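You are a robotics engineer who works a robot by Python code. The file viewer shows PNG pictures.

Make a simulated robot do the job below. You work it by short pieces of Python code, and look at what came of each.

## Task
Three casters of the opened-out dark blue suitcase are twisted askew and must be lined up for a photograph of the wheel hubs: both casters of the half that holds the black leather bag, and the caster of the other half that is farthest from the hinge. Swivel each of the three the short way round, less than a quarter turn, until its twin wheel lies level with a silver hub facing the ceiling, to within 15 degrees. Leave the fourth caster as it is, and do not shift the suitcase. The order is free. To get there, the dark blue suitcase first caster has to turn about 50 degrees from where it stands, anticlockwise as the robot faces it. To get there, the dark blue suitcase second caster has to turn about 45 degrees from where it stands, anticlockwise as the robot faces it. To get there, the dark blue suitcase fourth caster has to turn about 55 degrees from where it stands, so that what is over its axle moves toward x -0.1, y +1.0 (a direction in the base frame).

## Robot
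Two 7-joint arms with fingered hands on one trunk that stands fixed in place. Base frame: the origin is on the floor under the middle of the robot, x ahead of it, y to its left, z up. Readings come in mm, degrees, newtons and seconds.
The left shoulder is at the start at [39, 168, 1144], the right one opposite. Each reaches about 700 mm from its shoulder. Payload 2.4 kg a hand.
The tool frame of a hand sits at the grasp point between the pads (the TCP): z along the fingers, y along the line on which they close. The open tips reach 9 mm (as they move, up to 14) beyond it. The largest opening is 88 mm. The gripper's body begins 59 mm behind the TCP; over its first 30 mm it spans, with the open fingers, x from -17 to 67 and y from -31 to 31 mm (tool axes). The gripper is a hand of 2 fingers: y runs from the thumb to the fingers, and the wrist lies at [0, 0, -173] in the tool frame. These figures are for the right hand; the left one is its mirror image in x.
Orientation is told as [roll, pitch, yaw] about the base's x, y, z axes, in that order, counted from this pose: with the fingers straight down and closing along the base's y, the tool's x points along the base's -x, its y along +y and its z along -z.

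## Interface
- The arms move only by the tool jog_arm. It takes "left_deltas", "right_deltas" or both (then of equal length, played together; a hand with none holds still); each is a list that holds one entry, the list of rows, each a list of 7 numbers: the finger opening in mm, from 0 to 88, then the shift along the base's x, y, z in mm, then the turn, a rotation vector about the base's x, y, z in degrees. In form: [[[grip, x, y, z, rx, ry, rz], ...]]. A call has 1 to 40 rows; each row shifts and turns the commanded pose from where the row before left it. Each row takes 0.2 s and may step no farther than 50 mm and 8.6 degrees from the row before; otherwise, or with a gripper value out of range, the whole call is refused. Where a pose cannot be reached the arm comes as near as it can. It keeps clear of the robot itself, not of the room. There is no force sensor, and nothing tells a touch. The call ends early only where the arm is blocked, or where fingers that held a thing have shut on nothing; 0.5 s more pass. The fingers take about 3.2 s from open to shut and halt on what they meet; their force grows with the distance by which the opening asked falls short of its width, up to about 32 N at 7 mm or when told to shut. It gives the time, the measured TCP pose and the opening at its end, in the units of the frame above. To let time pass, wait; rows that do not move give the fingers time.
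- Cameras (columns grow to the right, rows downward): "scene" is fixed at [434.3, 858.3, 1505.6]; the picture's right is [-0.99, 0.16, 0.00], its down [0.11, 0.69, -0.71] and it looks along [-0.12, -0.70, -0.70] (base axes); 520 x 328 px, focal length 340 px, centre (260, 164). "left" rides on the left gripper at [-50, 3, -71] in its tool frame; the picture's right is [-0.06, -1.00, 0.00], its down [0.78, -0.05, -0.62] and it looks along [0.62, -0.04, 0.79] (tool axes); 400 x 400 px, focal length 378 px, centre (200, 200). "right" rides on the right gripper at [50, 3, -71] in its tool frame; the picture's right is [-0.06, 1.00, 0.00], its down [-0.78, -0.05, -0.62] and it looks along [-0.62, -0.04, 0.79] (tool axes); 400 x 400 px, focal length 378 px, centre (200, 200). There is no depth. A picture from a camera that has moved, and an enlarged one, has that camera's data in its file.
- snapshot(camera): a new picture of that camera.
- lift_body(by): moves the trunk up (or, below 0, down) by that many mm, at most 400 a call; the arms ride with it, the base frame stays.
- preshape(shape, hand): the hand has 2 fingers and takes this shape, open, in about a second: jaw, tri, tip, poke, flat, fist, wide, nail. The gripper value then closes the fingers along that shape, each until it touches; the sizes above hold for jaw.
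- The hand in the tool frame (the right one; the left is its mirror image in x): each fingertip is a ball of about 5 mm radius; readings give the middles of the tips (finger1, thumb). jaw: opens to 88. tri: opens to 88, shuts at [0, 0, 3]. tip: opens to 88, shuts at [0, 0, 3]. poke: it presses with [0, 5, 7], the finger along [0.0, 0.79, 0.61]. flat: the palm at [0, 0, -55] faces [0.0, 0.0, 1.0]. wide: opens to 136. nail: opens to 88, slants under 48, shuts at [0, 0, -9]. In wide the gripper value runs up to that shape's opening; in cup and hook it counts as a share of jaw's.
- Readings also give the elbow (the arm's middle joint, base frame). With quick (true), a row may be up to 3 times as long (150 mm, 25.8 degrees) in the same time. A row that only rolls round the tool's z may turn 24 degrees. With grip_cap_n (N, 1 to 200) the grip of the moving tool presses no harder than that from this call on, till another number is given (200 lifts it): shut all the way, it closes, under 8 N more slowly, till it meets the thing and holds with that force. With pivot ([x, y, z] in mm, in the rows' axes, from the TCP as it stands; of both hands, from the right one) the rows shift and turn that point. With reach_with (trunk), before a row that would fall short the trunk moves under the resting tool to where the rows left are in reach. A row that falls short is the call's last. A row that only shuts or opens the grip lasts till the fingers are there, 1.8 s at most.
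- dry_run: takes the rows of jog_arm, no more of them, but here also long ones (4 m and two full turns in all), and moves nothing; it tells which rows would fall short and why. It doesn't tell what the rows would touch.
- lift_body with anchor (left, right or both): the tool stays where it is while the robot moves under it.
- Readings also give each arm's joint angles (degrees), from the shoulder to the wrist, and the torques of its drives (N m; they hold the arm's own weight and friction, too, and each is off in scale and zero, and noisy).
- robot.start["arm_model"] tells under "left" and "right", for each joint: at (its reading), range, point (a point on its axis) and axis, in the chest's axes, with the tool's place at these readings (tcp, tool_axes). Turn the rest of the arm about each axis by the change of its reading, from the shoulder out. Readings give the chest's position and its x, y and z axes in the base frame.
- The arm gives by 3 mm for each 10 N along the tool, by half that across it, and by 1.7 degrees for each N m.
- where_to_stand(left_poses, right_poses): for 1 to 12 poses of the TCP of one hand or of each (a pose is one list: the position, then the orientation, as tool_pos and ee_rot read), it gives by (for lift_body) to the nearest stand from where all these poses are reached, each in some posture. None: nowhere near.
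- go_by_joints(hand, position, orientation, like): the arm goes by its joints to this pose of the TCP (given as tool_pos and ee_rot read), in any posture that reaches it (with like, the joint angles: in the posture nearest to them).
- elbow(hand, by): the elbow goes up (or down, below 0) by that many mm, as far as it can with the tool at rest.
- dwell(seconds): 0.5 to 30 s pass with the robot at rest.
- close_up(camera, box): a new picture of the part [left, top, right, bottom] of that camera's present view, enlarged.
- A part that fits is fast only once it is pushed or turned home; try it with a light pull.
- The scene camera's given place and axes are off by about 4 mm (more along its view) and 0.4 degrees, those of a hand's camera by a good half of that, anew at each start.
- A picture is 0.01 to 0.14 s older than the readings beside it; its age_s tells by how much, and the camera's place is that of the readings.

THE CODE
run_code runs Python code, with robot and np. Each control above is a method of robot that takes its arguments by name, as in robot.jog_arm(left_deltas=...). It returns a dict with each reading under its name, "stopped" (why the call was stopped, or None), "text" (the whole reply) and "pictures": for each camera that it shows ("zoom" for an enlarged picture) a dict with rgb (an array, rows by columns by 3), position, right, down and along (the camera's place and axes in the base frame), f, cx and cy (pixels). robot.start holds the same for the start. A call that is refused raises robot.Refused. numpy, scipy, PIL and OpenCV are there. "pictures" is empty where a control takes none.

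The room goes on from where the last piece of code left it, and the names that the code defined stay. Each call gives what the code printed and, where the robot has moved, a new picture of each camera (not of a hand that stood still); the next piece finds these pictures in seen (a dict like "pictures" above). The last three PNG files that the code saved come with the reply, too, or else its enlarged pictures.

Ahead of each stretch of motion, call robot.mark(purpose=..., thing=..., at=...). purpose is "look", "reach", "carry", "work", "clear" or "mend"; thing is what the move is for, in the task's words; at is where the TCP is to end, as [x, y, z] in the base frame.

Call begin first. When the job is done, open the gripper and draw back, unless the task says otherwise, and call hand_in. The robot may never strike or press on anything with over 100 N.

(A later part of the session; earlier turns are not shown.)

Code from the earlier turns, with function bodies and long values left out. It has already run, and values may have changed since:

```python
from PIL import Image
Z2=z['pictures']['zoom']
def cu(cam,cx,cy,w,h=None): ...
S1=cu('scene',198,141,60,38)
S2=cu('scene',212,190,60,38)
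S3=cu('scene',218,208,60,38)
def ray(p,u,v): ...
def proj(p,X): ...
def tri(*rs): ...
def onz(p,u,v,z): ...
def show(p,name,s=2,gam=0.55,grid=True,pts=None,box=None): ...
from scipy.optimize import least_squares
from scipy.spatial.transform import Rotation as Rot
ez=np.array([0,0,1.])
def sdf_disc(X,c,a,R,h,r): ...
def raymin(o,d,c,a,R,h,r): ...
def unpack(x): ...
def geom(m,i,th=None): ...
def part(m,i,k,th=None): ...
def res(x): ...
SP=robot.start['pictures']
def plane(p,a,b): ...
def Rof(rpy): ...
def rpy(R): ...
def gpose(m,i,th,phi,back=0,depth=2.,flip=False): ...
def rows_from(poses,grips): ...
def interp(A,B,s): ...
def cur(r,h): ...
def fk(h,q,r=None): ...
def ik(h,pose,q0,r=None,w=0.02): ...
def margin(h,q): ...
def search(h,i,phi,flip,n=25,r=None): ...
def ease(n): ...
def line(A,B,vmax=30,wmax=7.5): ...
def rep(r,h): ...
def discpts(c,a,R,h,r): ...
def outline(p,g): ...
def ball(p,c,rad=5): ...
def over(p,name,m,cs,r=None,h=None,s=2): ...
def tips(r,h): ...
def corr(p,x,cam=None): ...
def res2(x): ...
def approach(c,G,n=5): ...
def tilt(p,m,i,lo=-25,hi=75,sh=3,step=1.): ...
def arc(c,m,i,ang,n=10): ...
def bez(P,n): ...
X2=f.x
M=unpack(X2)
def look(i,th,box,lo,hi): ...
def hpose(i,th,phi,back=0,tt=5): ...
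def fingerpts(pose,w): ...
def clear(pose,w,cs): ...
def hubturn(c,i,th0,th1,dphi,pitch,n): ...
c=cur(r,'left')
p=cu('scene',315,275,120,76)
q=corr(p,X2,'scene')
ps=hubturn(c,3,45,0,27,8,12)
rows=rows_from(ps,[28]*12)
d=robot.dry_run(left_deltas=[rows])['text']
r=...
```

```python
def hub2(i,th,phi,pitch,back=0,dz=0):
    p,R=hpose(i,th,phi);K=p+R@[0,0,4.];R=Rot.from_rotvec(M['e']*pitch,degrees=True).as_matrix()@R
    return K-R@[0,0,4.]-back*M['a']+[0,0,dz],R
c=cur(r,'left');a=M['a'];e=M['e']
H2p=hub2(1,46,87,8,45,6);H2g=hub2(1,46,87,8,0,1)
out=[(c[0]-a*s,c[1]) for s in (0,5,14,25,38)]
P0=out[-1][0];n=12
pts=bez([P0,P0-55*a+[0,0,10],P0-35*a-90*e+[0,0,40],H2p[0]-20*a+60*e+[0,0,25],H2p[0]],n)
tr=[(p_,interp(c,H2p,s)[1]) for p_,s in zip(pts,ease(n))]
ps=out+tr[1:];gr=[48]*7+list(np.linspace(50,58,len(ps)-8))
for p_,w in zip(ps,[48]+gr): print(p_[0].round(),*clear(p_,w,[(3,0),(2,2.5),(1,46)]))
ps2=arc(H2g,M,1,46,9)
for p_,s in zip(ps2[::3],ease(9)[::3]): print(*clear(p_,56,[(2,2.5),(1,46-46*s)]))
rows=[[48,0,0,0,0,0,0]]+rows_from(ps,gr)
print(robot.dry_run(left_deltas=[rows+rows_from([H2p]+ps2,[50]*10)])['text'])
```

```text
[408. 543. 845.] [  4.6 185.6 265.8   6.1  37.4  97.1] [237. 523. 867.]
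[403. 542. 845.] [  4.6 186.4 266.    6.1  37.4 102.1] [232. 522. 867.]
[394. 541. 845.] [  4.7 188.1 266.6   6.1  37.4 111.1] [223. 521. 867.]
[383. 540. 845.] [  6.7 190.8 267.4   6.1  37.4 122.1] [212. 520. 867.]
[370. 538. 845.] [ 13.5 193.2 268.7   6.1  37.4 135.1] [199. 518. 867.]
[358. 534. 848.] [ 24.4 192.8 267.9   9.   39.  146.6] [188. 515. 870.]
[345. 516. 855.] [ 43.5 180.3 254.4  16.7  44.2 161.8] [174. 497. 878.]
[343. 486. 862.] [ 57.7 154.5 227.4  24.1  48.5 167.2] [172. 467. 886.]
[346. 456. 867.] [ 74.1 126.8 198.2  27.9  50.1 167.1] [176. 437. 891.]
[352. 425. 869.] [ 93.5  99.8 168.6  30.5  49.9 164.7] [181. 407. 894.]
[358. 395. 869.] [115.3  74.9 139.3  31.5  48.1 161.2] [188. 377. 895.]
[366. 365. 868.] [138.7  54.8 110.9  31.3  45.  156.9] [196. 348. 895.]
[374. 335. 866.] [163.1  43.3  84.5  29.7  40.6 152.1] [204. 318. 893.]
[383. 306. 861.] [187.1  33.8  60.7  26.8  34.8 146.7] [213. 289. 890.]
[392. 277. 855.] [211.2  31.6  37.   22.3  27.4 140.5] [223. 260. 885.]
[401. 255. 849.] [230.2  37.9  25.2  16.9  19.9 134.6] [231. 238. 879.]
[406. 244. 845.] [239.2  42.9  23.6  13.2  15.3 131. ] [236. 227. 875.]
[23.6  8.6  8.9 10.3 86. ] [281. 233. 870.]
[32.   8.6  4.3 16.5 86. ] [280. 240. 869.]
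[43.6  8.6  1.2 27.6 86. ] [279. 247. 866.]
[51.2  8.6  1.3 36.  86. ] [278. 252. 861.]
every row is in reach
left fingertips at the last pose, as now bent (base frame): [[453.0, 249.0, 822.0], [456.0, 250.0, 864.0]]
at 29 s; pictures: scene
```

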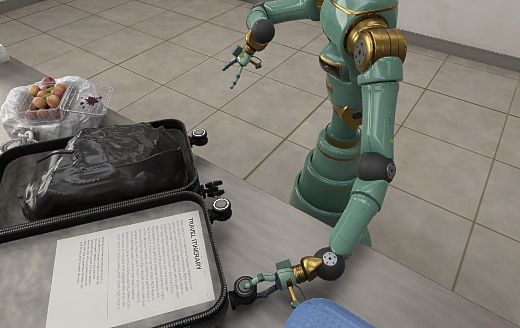

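```python
robot.mark(purpose='clear',thing='dark blue suitcase fourth caster',at=[float(v) for v in out[-1][0]])
r=robot.jog_arm(left_deltas=[[[48,0,0,0,0,0,0]]+rows_from(out,[48]*4)]);rep(r,'left')
p=cu('scene',250,292,80,52);t4=tilt(corr(p,X2,'scene'),M,3,-40,50);print(t4);over(corr(p,X2,'scene'),'c.png',M,[(3,0)])
if abs(t4[0][1])<8 and r['stopped'] is None:
    c=cur(r,'left');P0=c[0];H2g=hub2(1,46,72,4,0,1);H2p=(H2g[0]-45*H2g[1][:,2],H2g[1])
    pts=bez([P0,P0-40*a+[0,0,15],P0-30*a-90*e+[0,0,40],H2p[0]-30*a+50*e+[0,0,20],H2p[0]],n)
    ps=[(p_,interp(c,H2p,s)[1]) for p_,s in zip(pts,ease(n))];gr=[48,48]+[56]*(n-2)
    cl=np.array([clear(p_,w,[(3,0),(2,2.5),(1,46)])[0] for p_,w in zip(ps,[48]+gr)]);print(cl.min(0))
    ps2=hubturn(H2g,1,46,0,12,5,10);print(np.array([clear(p_,w,[(2,2.5)])[0] for p_,w in zip(ps2,[56]+[36]*9+[48])]))
    rows=rows_from(ps,gr);d=robot.dry_run(left_deltas=[rows+rows_from([H2p]+ps2,[50]*11)])['text'];print(d)
    if d.startswith('every') and cl[:,1].min()>20:
        robot.mark(purpose='reach',thing='dark blue suitcase second caster',at=[float(v) for v in H2g[0]])
        r=robot.jog_arm(left_deltas=[rows]);rep(r,'left');print(H2p[0])
        look(1,46,(220,194,80,52),30,60)
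```

```text
stopped None t 31.6
  tool_pos [371.1, 539.4, 843.6]
  ee_rot [-81.9, -1.7, 96.7]
  gripper_width 49.6
  fingertips [[-0.5, 28.4, 4.2], [-0.6, -29.7, 4.2]]
  joint angles [-3.8, 36.5, 34.3, 63.0, 124.9, -35.9, 82.6]
  joint torques [2.0, 6.89, 2.0, 2.03, 0.13, -0.06, -0.03]
  elbow [31.8, 340.5, 933.1]
  chest [20.5, 1.1, 1144.2]
[(0.2135, 2.0, -1, 1), (0.2133, 1.0, -1, 1), (0.2095, 0.0, -1, 1)]
[ 11.2  28.8  23.4   4.7  32.2 111.4]
[[20.3 10.2 19.2 69.4]
 [26.  16.4 19.4 70. ]
 [28.2 15.1 20.  71.2]
 [30.9 13.7 21.1 72.7]
 [33.8 12.7 22.9 74.4]
 [36.8 11.9 25.1 76.2]
 [39.7 11.4 27.8 78.1]
 [42.7 11.2 31.1 80.1]
 [45.6 11.3 34.9 82.3]
 [47.9 11.7 38.2 84.1]
 [50.1  6.  37.8 85. ]]
every row is in reach
left fingertips at the last pose, as now bent (base frame): [[451.0, 248.0, 816.0], [458.0, 249.0, 875.0]]
stopped None t 34.3
  tool_pos [407.5, 254.2, 855.4]
  ee_rot [-67.3, -41.5, 69.3]
  gripper_width 55.8
  fingertips [[0.1, 32.7, 5.1], [0.2, -34.1, 2.6]]
  joint angles [-2.4, 61.1, -31.0, 114.7, 139.7, 31.7, 52.3]
  joint torques [1.94, 5.58, 2.98, 2.07, -0.19, -0.06, 0.05]
  elbow [46.9, 397.2, 998.6]
  chest [20.9, -0.5, 1143.9]
[407.28 254.91 853.07]
[(0.2633, 47.0, -1, 0), (0.2622, 47.0, 0, 0), (0.2606, 46.0, -1, 0)]
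at 34 s; pictures: scene, left, c.png, a.png, b.png
```

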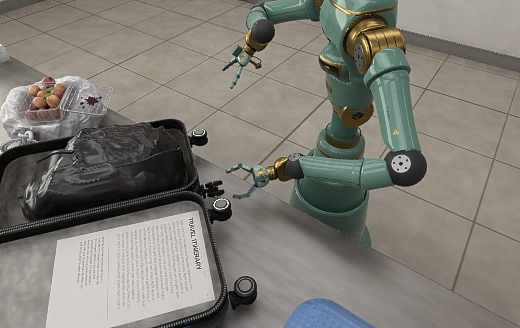

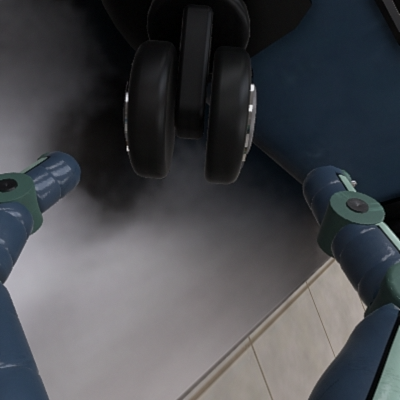

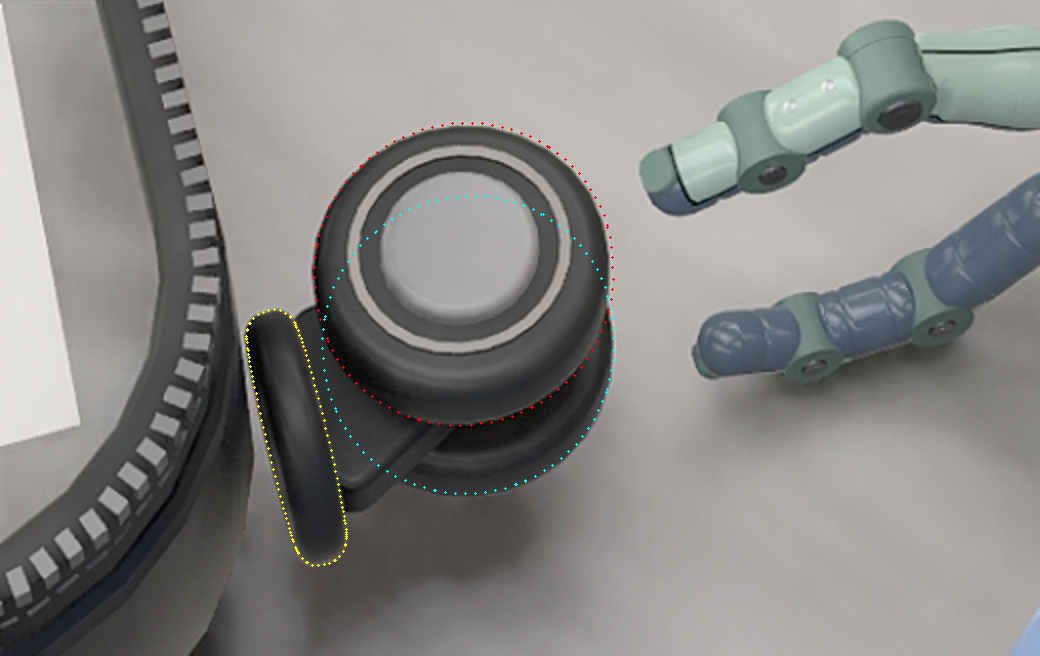

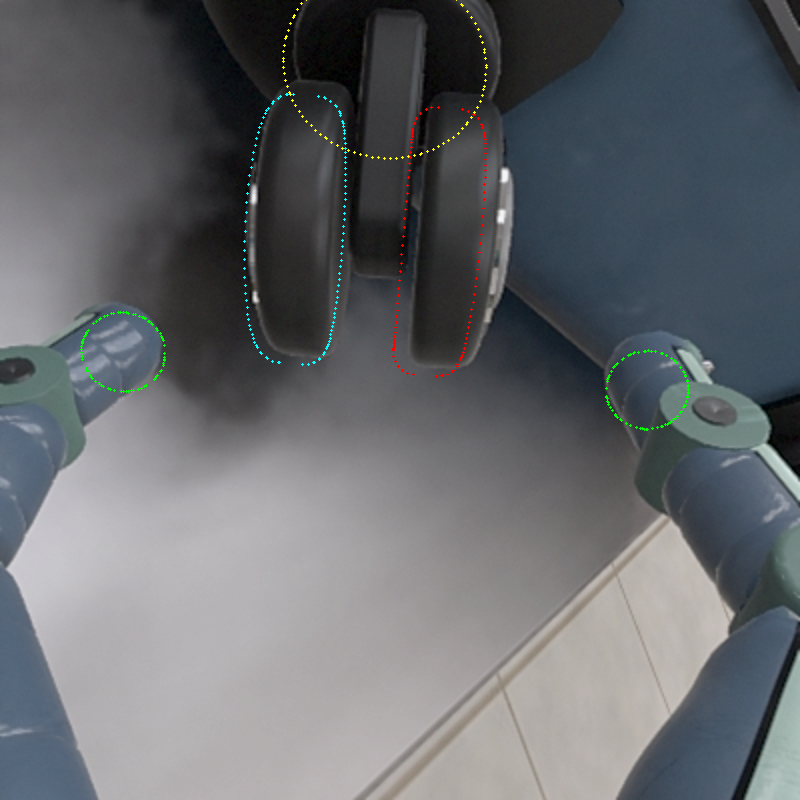

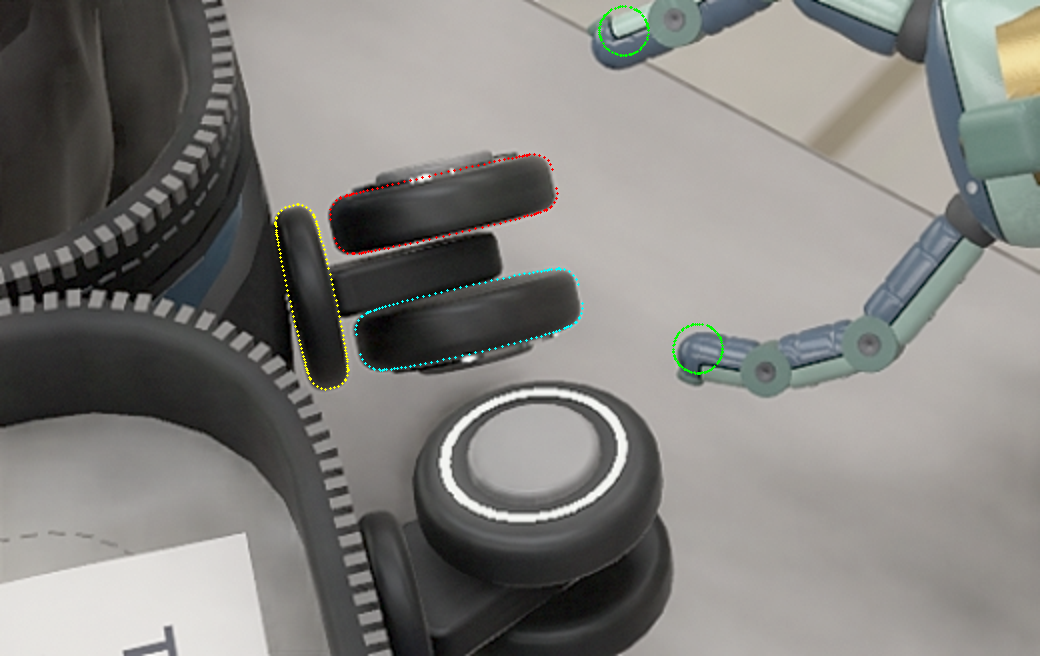

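```python
G=(H2g[0]+1.0*geom(M,1,46)[1]+1.5*a,H2g[1])
ps=approach(cur(r,'left'),G,5)
r=robot.jog_arm(left_deltas=[rows_from(ps,[56]*5)]);rep(r,'left');print((G[0]-cur(r,'left')[0])@G[1])
look(1,46,(220,194,80,52),30,60)
```

```text
stopped None t 35.7
  tool_pos [453.0, 250.3, 840.5]
  ee_rot [-67.3, -41.4, 69.4]
  gripper_width 55.8
  fingertips [[0.1, 32.7, 5.1], [0.2, -34.1, 2.6]]
  joint angles [9.2, 54.3, -36.3, 103.6, 143.7, 26.9, 47.0]
  joint torques [3.64, 4.7, 2.76, 1.81, -0.15, -0.02, 0.0]
  elbow [76.4, 378.9, 972.8]
  chest [21.1, -0.5, 1143.9]
[-0.05  0.14 -1.27]
[(0.2635, 47.0, -1, 0), (0.2631, 47.0, 0, 0), (0.26, 46.0, -1, 0)]
at 36 s; pictures: scene, left, a.png, b.png
```

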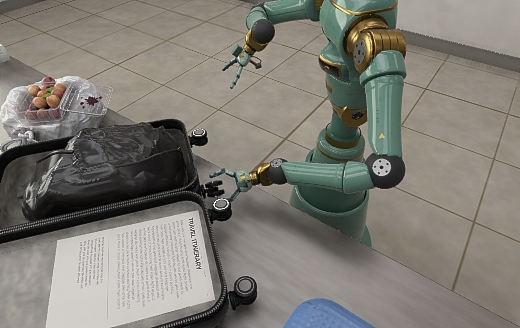

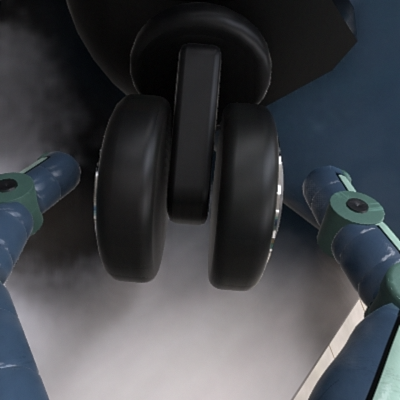

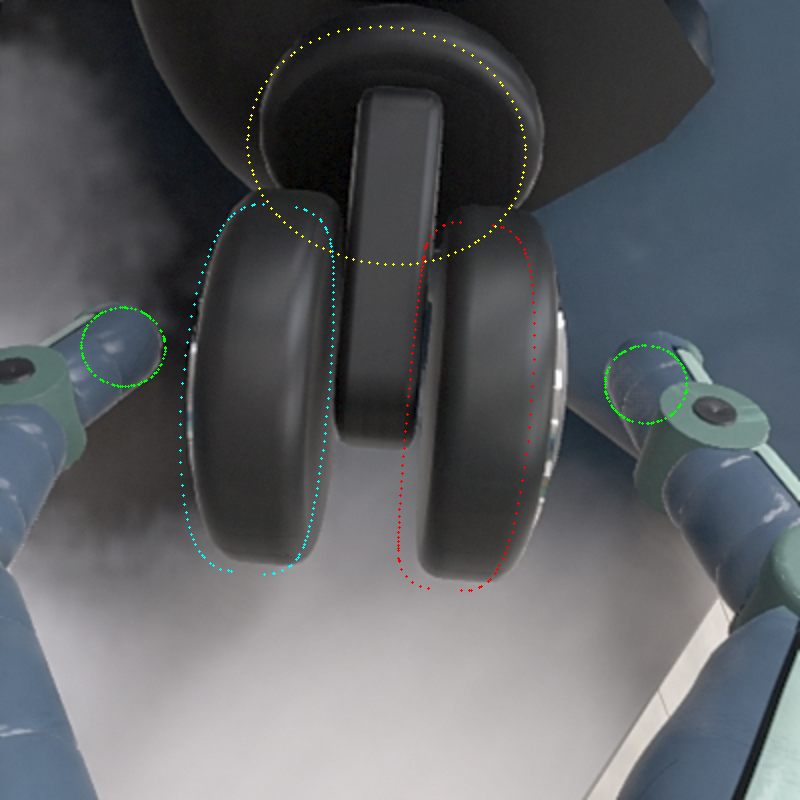

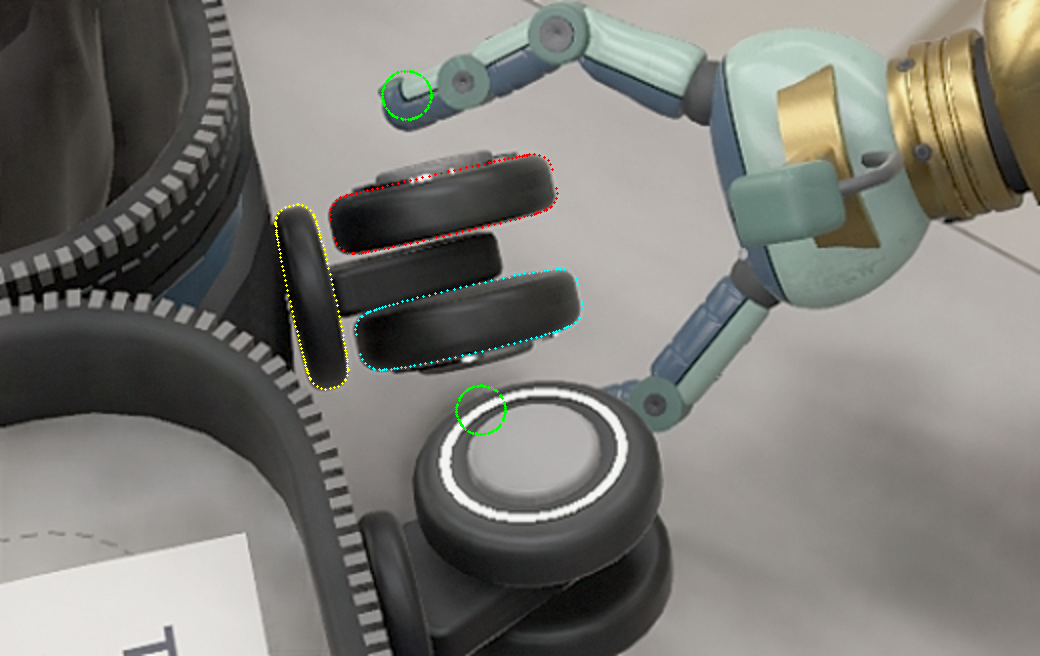

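```python
r=robot.jog_arm(left_deltas=[[[28,0,0,0,0,0,0]]],grip_cap_n=12);rep(r,'left')
if 30.5<r['left_gripper_width']<44:
    keep=M['P'][1].copy();M['P'][1]=keep+1.5*geom(M,1,46)[1]
    ps=hubturn(cur(r,'left'),1,46,0,12,5,10);M['P'][1]=keep
    rows=rows_from(ps,[28]*10);d=robot.dry_run(left_deltas=[rows])['text'];print(d)
    if d.startswith('every'):
        robot.mark(purpose='work',thing='dark blue suitcase second caster',at=[float(v) for v in ps[-1][0]])
        r=robot.jog_arm(left_deltas=[rows]);rep(r,'left');print(ps[-1][0],rpy(ps[-1][1]))
look(1,0,(220,194,80,52),-20,60)
```

```text
stopped None t 37.3
  tool_pos [453.2, 250.0, 840.3]
  ee_rot [-67.4, -41.4, 69.3]
  gripper_width 31.4
  fingertips [[-0.8, 22.2, 3.1], [0.6, -20.8, 3.2]]
  joint angles [9.2, 54.2, -36.3, 103.5, 143.6, 26.8, 47.1]
  joint torques [2.54, 5.07, 2.63, 0.71, 0.01, 0.16, 0.06]
  elbow [76.4, 378.9, 972.8]
  chest [21.1, -0.8, 1143.9]
every row is in reach
left fingertips at the last pose, as now bent (base frame): [[452.0, 248.0, 822.0], [458.0, 248.0, 864.0]]
stopped None t 39.6
  tool_pos [451.3, 248.6, 844.4]
  ee_rot [-82.8, 1.1, 89.1]
  gripper_width 31.6
  fingertips [[0.0, 21.0, 4.2], [0.6, -20.8, 3.2]]
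  joint angles [-3.3, 30.1, -10.1, 100.5, 135.1, 13.3, 75.0]
  joint torques [1.05, 2.74, 1.27, 0.9, 0.22, 0.04, 0.11]
  elbow [32.6, 296.4, 905.5]
  chest [20.3, -1.2, 1143.8]
[453.35 247.53 845.66] [-82.43   1.08  88.88]
[(0.2064, 0.0, -1, 1), (0.2049, 0.0, 0, 1), (0.2047, -1.0, -1, 1)]
at 40 s; pictures: scene, left, a.png, b.png
```

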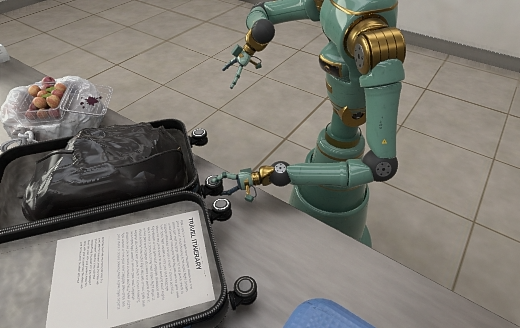

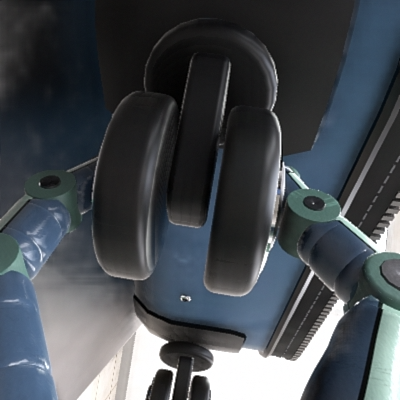

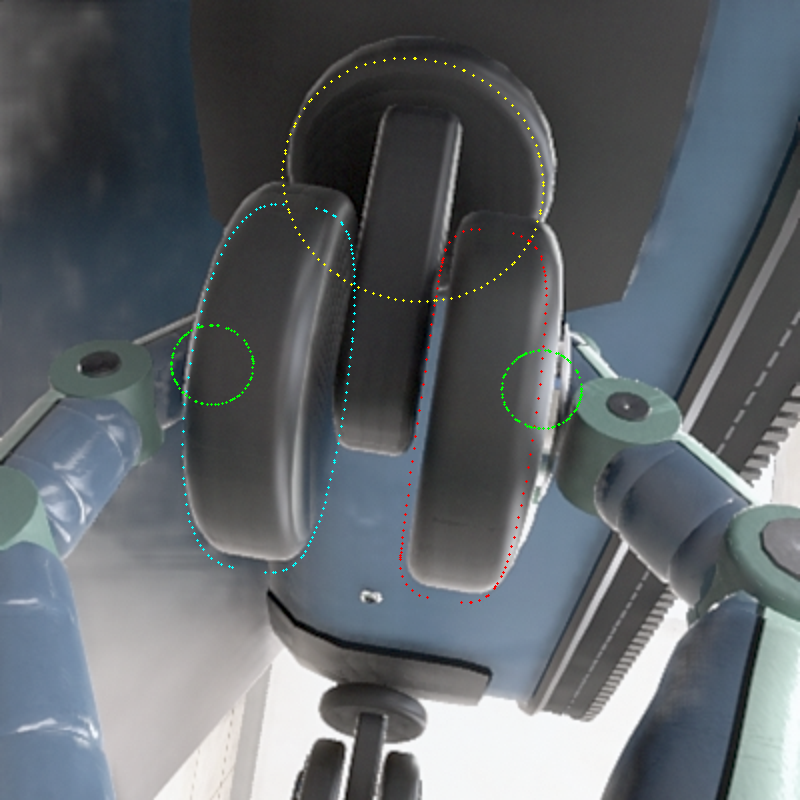

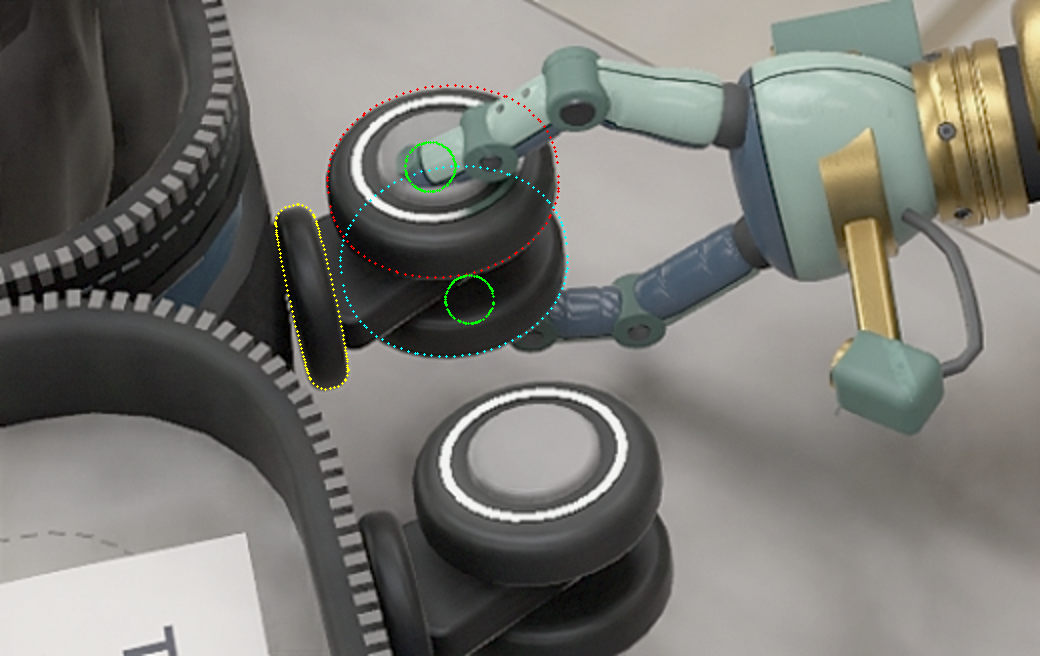

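```python
c=cur(r,'left')
out=[(c[0]-a*s+[0,0,z],c[1]) for s,z in ((0,0),(5,0.3),(14,0.5),(26,0.5),(40,1),(56,6),(71,20),(84,42),(94,66),(100,86),(103,96))]
gr=[48]*5+[56,66,78,88,88]
rows=[[48,0,0,0,0,0,0]]+rows_from(out,gr)
d=robot.dry_run(left_deltas=[rows])['text'];print(d)
if d.startswith('every'):
    robot.mark(purpose='clear',thing='dark blue suitcase second caster',at=[float(v) for v in out[-1][0]])
    r=robot.jog_arm(left_deltas=[rows]);rep(r,'left')
F=[cu('scene',198,141,60,38),cu('scene',212,190,60,38),cu('scene',218,208,60,38),robot.close_up(camera='scene',box=[205,265,285,325])['pictures']['zoom']]
for i,p in enumerate(F): print(i+1,tilt(corr(p,X2,'scene'),M,i,-30,60,sh=1))
Image.fromarray(np.vstack([np.hstack([b['rgb'],p['rgb']]) for b,p in zip((S1,S2,S3,Z2),F)])).save('a.png')
p=robot.snapshot(camera='scene')['pictures']['scene']
Image.fromarray(np.clip(np.abs(p['rgb'].astype(int)-SP['scene']['rgb'])*3,0,255).astype(np.uint8)).resize((1040,656)).save('b.png')
```

```text
every row is in reach
left fingertips at the last pose, as now bent (base frame): [[351.0, 234.0, 919.0], [356.0, 234.0, 960.0]]
stopped None t 42.8
  tool_pos [349.3, 234.8, 939.5]
  ee_rot [-82.4, 1.2, 89.0]
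  gripper_width 85.3
  fingertips [[0.2, 49.1, 2.7], [0.3, -49.4, 3.0]]
  joint angles [-29.6, 45.2, -0.7, 138.5, 145.3, 33.2, 72.7]
  joint torques [0.13, 3.92, 2.27, 2.46, -0.1, -0.11, 0.0]
  elbow [-43.2, 359.7, 968.5]
  chest [20.5, -0.7, 1143.8]
1 [(0.2122, 2.0, -1, 1), (0.2109, 4.0, -1, 0), (0.2105, 2.0, 0, 1)]
2 [(0.2136, 2.0, 0, 1), (0.2131, 2.0, -1, 1), (0.2115, 1.0, 0, 1)]
3 [(0.1529, 11.0, 1, -1), (0.1525, 10.0, 1, 0), (0.1522, 12.0, 1, -1)]
4 [(0.2082, 2.0, -1, 1), (0.2065, 1.0, -1, 1), (0.2064, 2.0, 0, 1)]
at 43 s; pictures: scene, left, a.png, b.png
```

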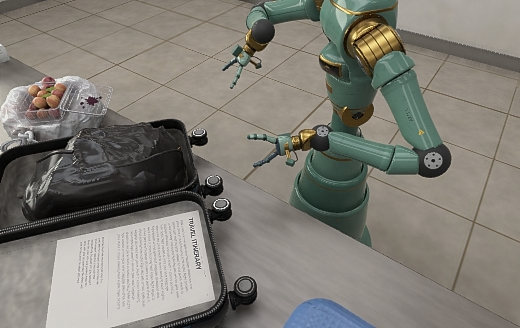

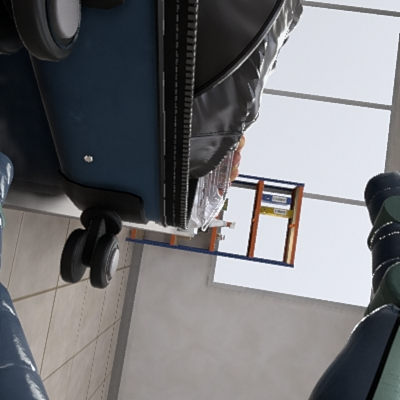

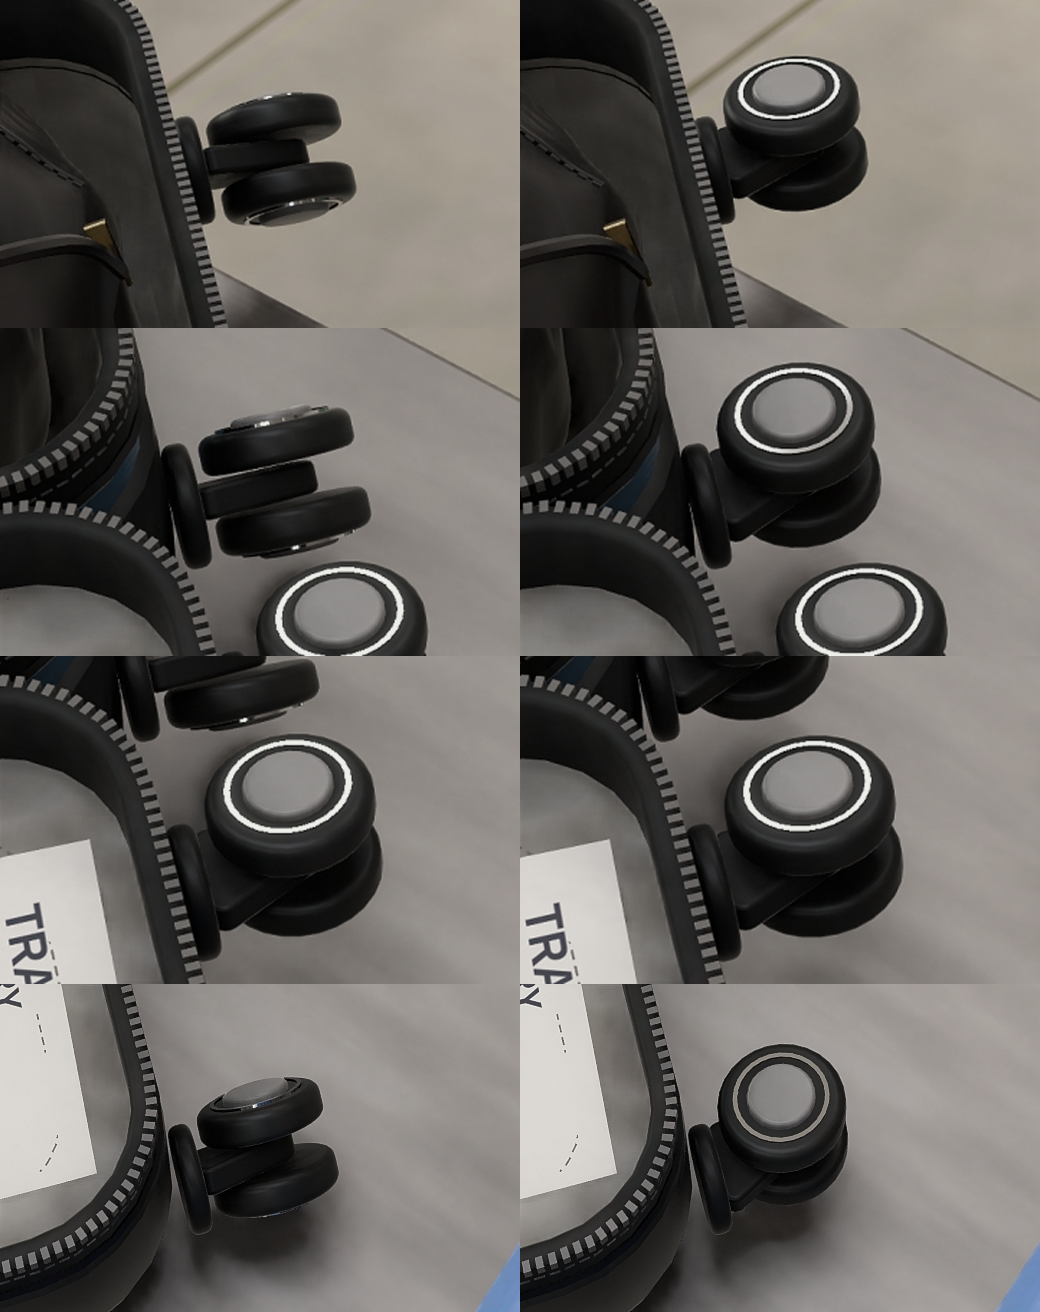

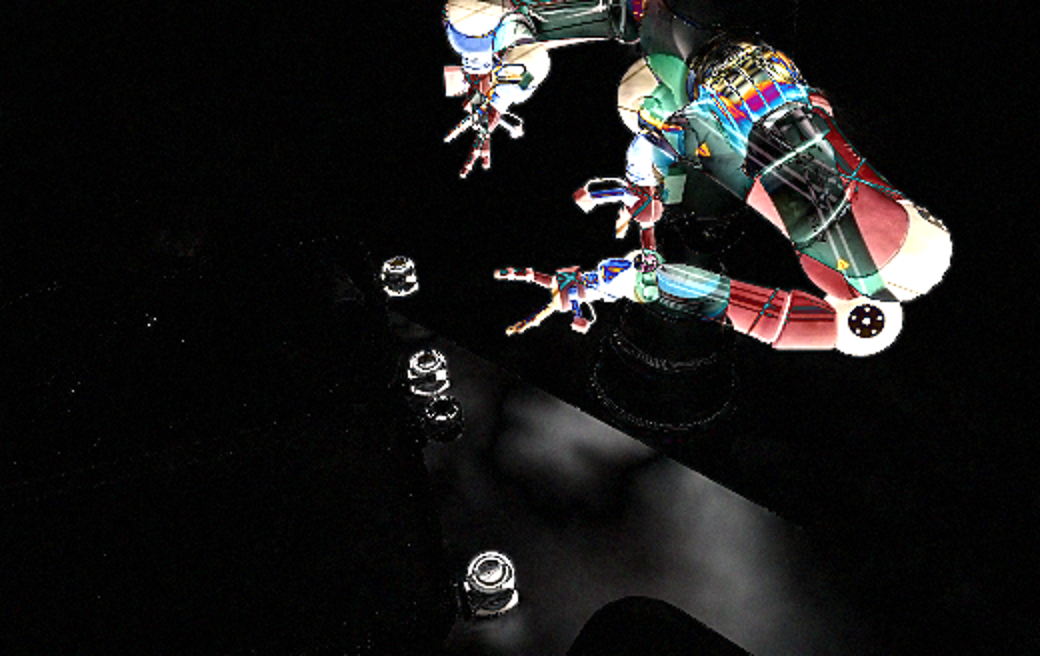

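```python
def ring(p,box):
    g=p['rgb'].mean(2);m=np.zeros_like(g,bool);m[box[1]:box[3],box[0]:box[2]]=True
    v,u=np.nonzero((g>205)&m);q=corr(p,X2,'scene');D=np.array([ray(q,a_+.5,b_+.5)[1] for a_,b_ in zip(u,v)]);return q['position'],D,(u.mean(),v.mean())
def ringtilt(p,box,i):
    o,D,cc=ring(p,box);K=geom(M,i,0)[0]+[0,0,19];K=o+D.mean(0)*((K-o)@D.mean(0))
    def f(x):
        th=np.radians(x[0]);ax=np.cos(th)*ez-np.sin(th)*e;t=np.cross(ax,a)
        X=o+D*(((K-o)@ax)/(D@ax))[:,None]-K
        return (np.hypot(X@a-x[1],X@t-x[2])-x[3])/x[3]
    return least_squares(f,[0,0,0,17]).x,np.round(cc,1)
print('c3 start',ringtilt(S3,(210,78,365,190),2));print('c3 now',ringtilt(F[2],(210,78,365,190),2))
print('c1',ringtilt(F[0],(210,50,330,130),0));print('c2',ringtilt(F[1],(205,35,345,135),1))
Image.fromarray(np.hstack([S3['rgb'][60:310,150:400],F[2]['rgb'][60:310,150:400],np.clip(np.abs(S3['rgb'].astype(int)-F[2]['rgb'])*3,0,255).astype(np.uint8)[60:310,150:400]])).resize((1500,500)).save('a.png')
```

```text
c3 start (array([ 4.79, -0.01, -0.51, 16.96]), array([287.5, 130.8]))
c3 now (array([ 6.88, -0.29, -0.8 , 16.95]), array([286.3, 130.9]))
c1 (array([ 2.25,  0.02, -0.38, 16.63]), array([268.6,  88.6]))
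c2 (array([ 0.54, -4.28,  4.96, 16.62]), array([255.5,  73.5]))
at 43 s; pictures: a.png
```

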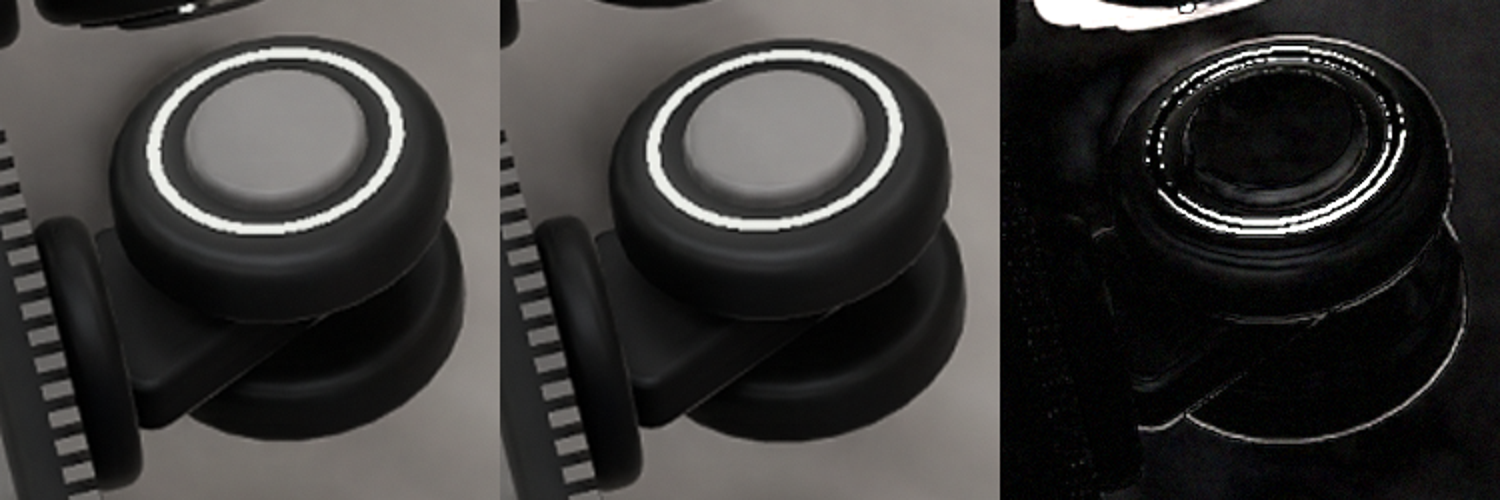

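Request:
hand_in()

```text
Handed in.
```

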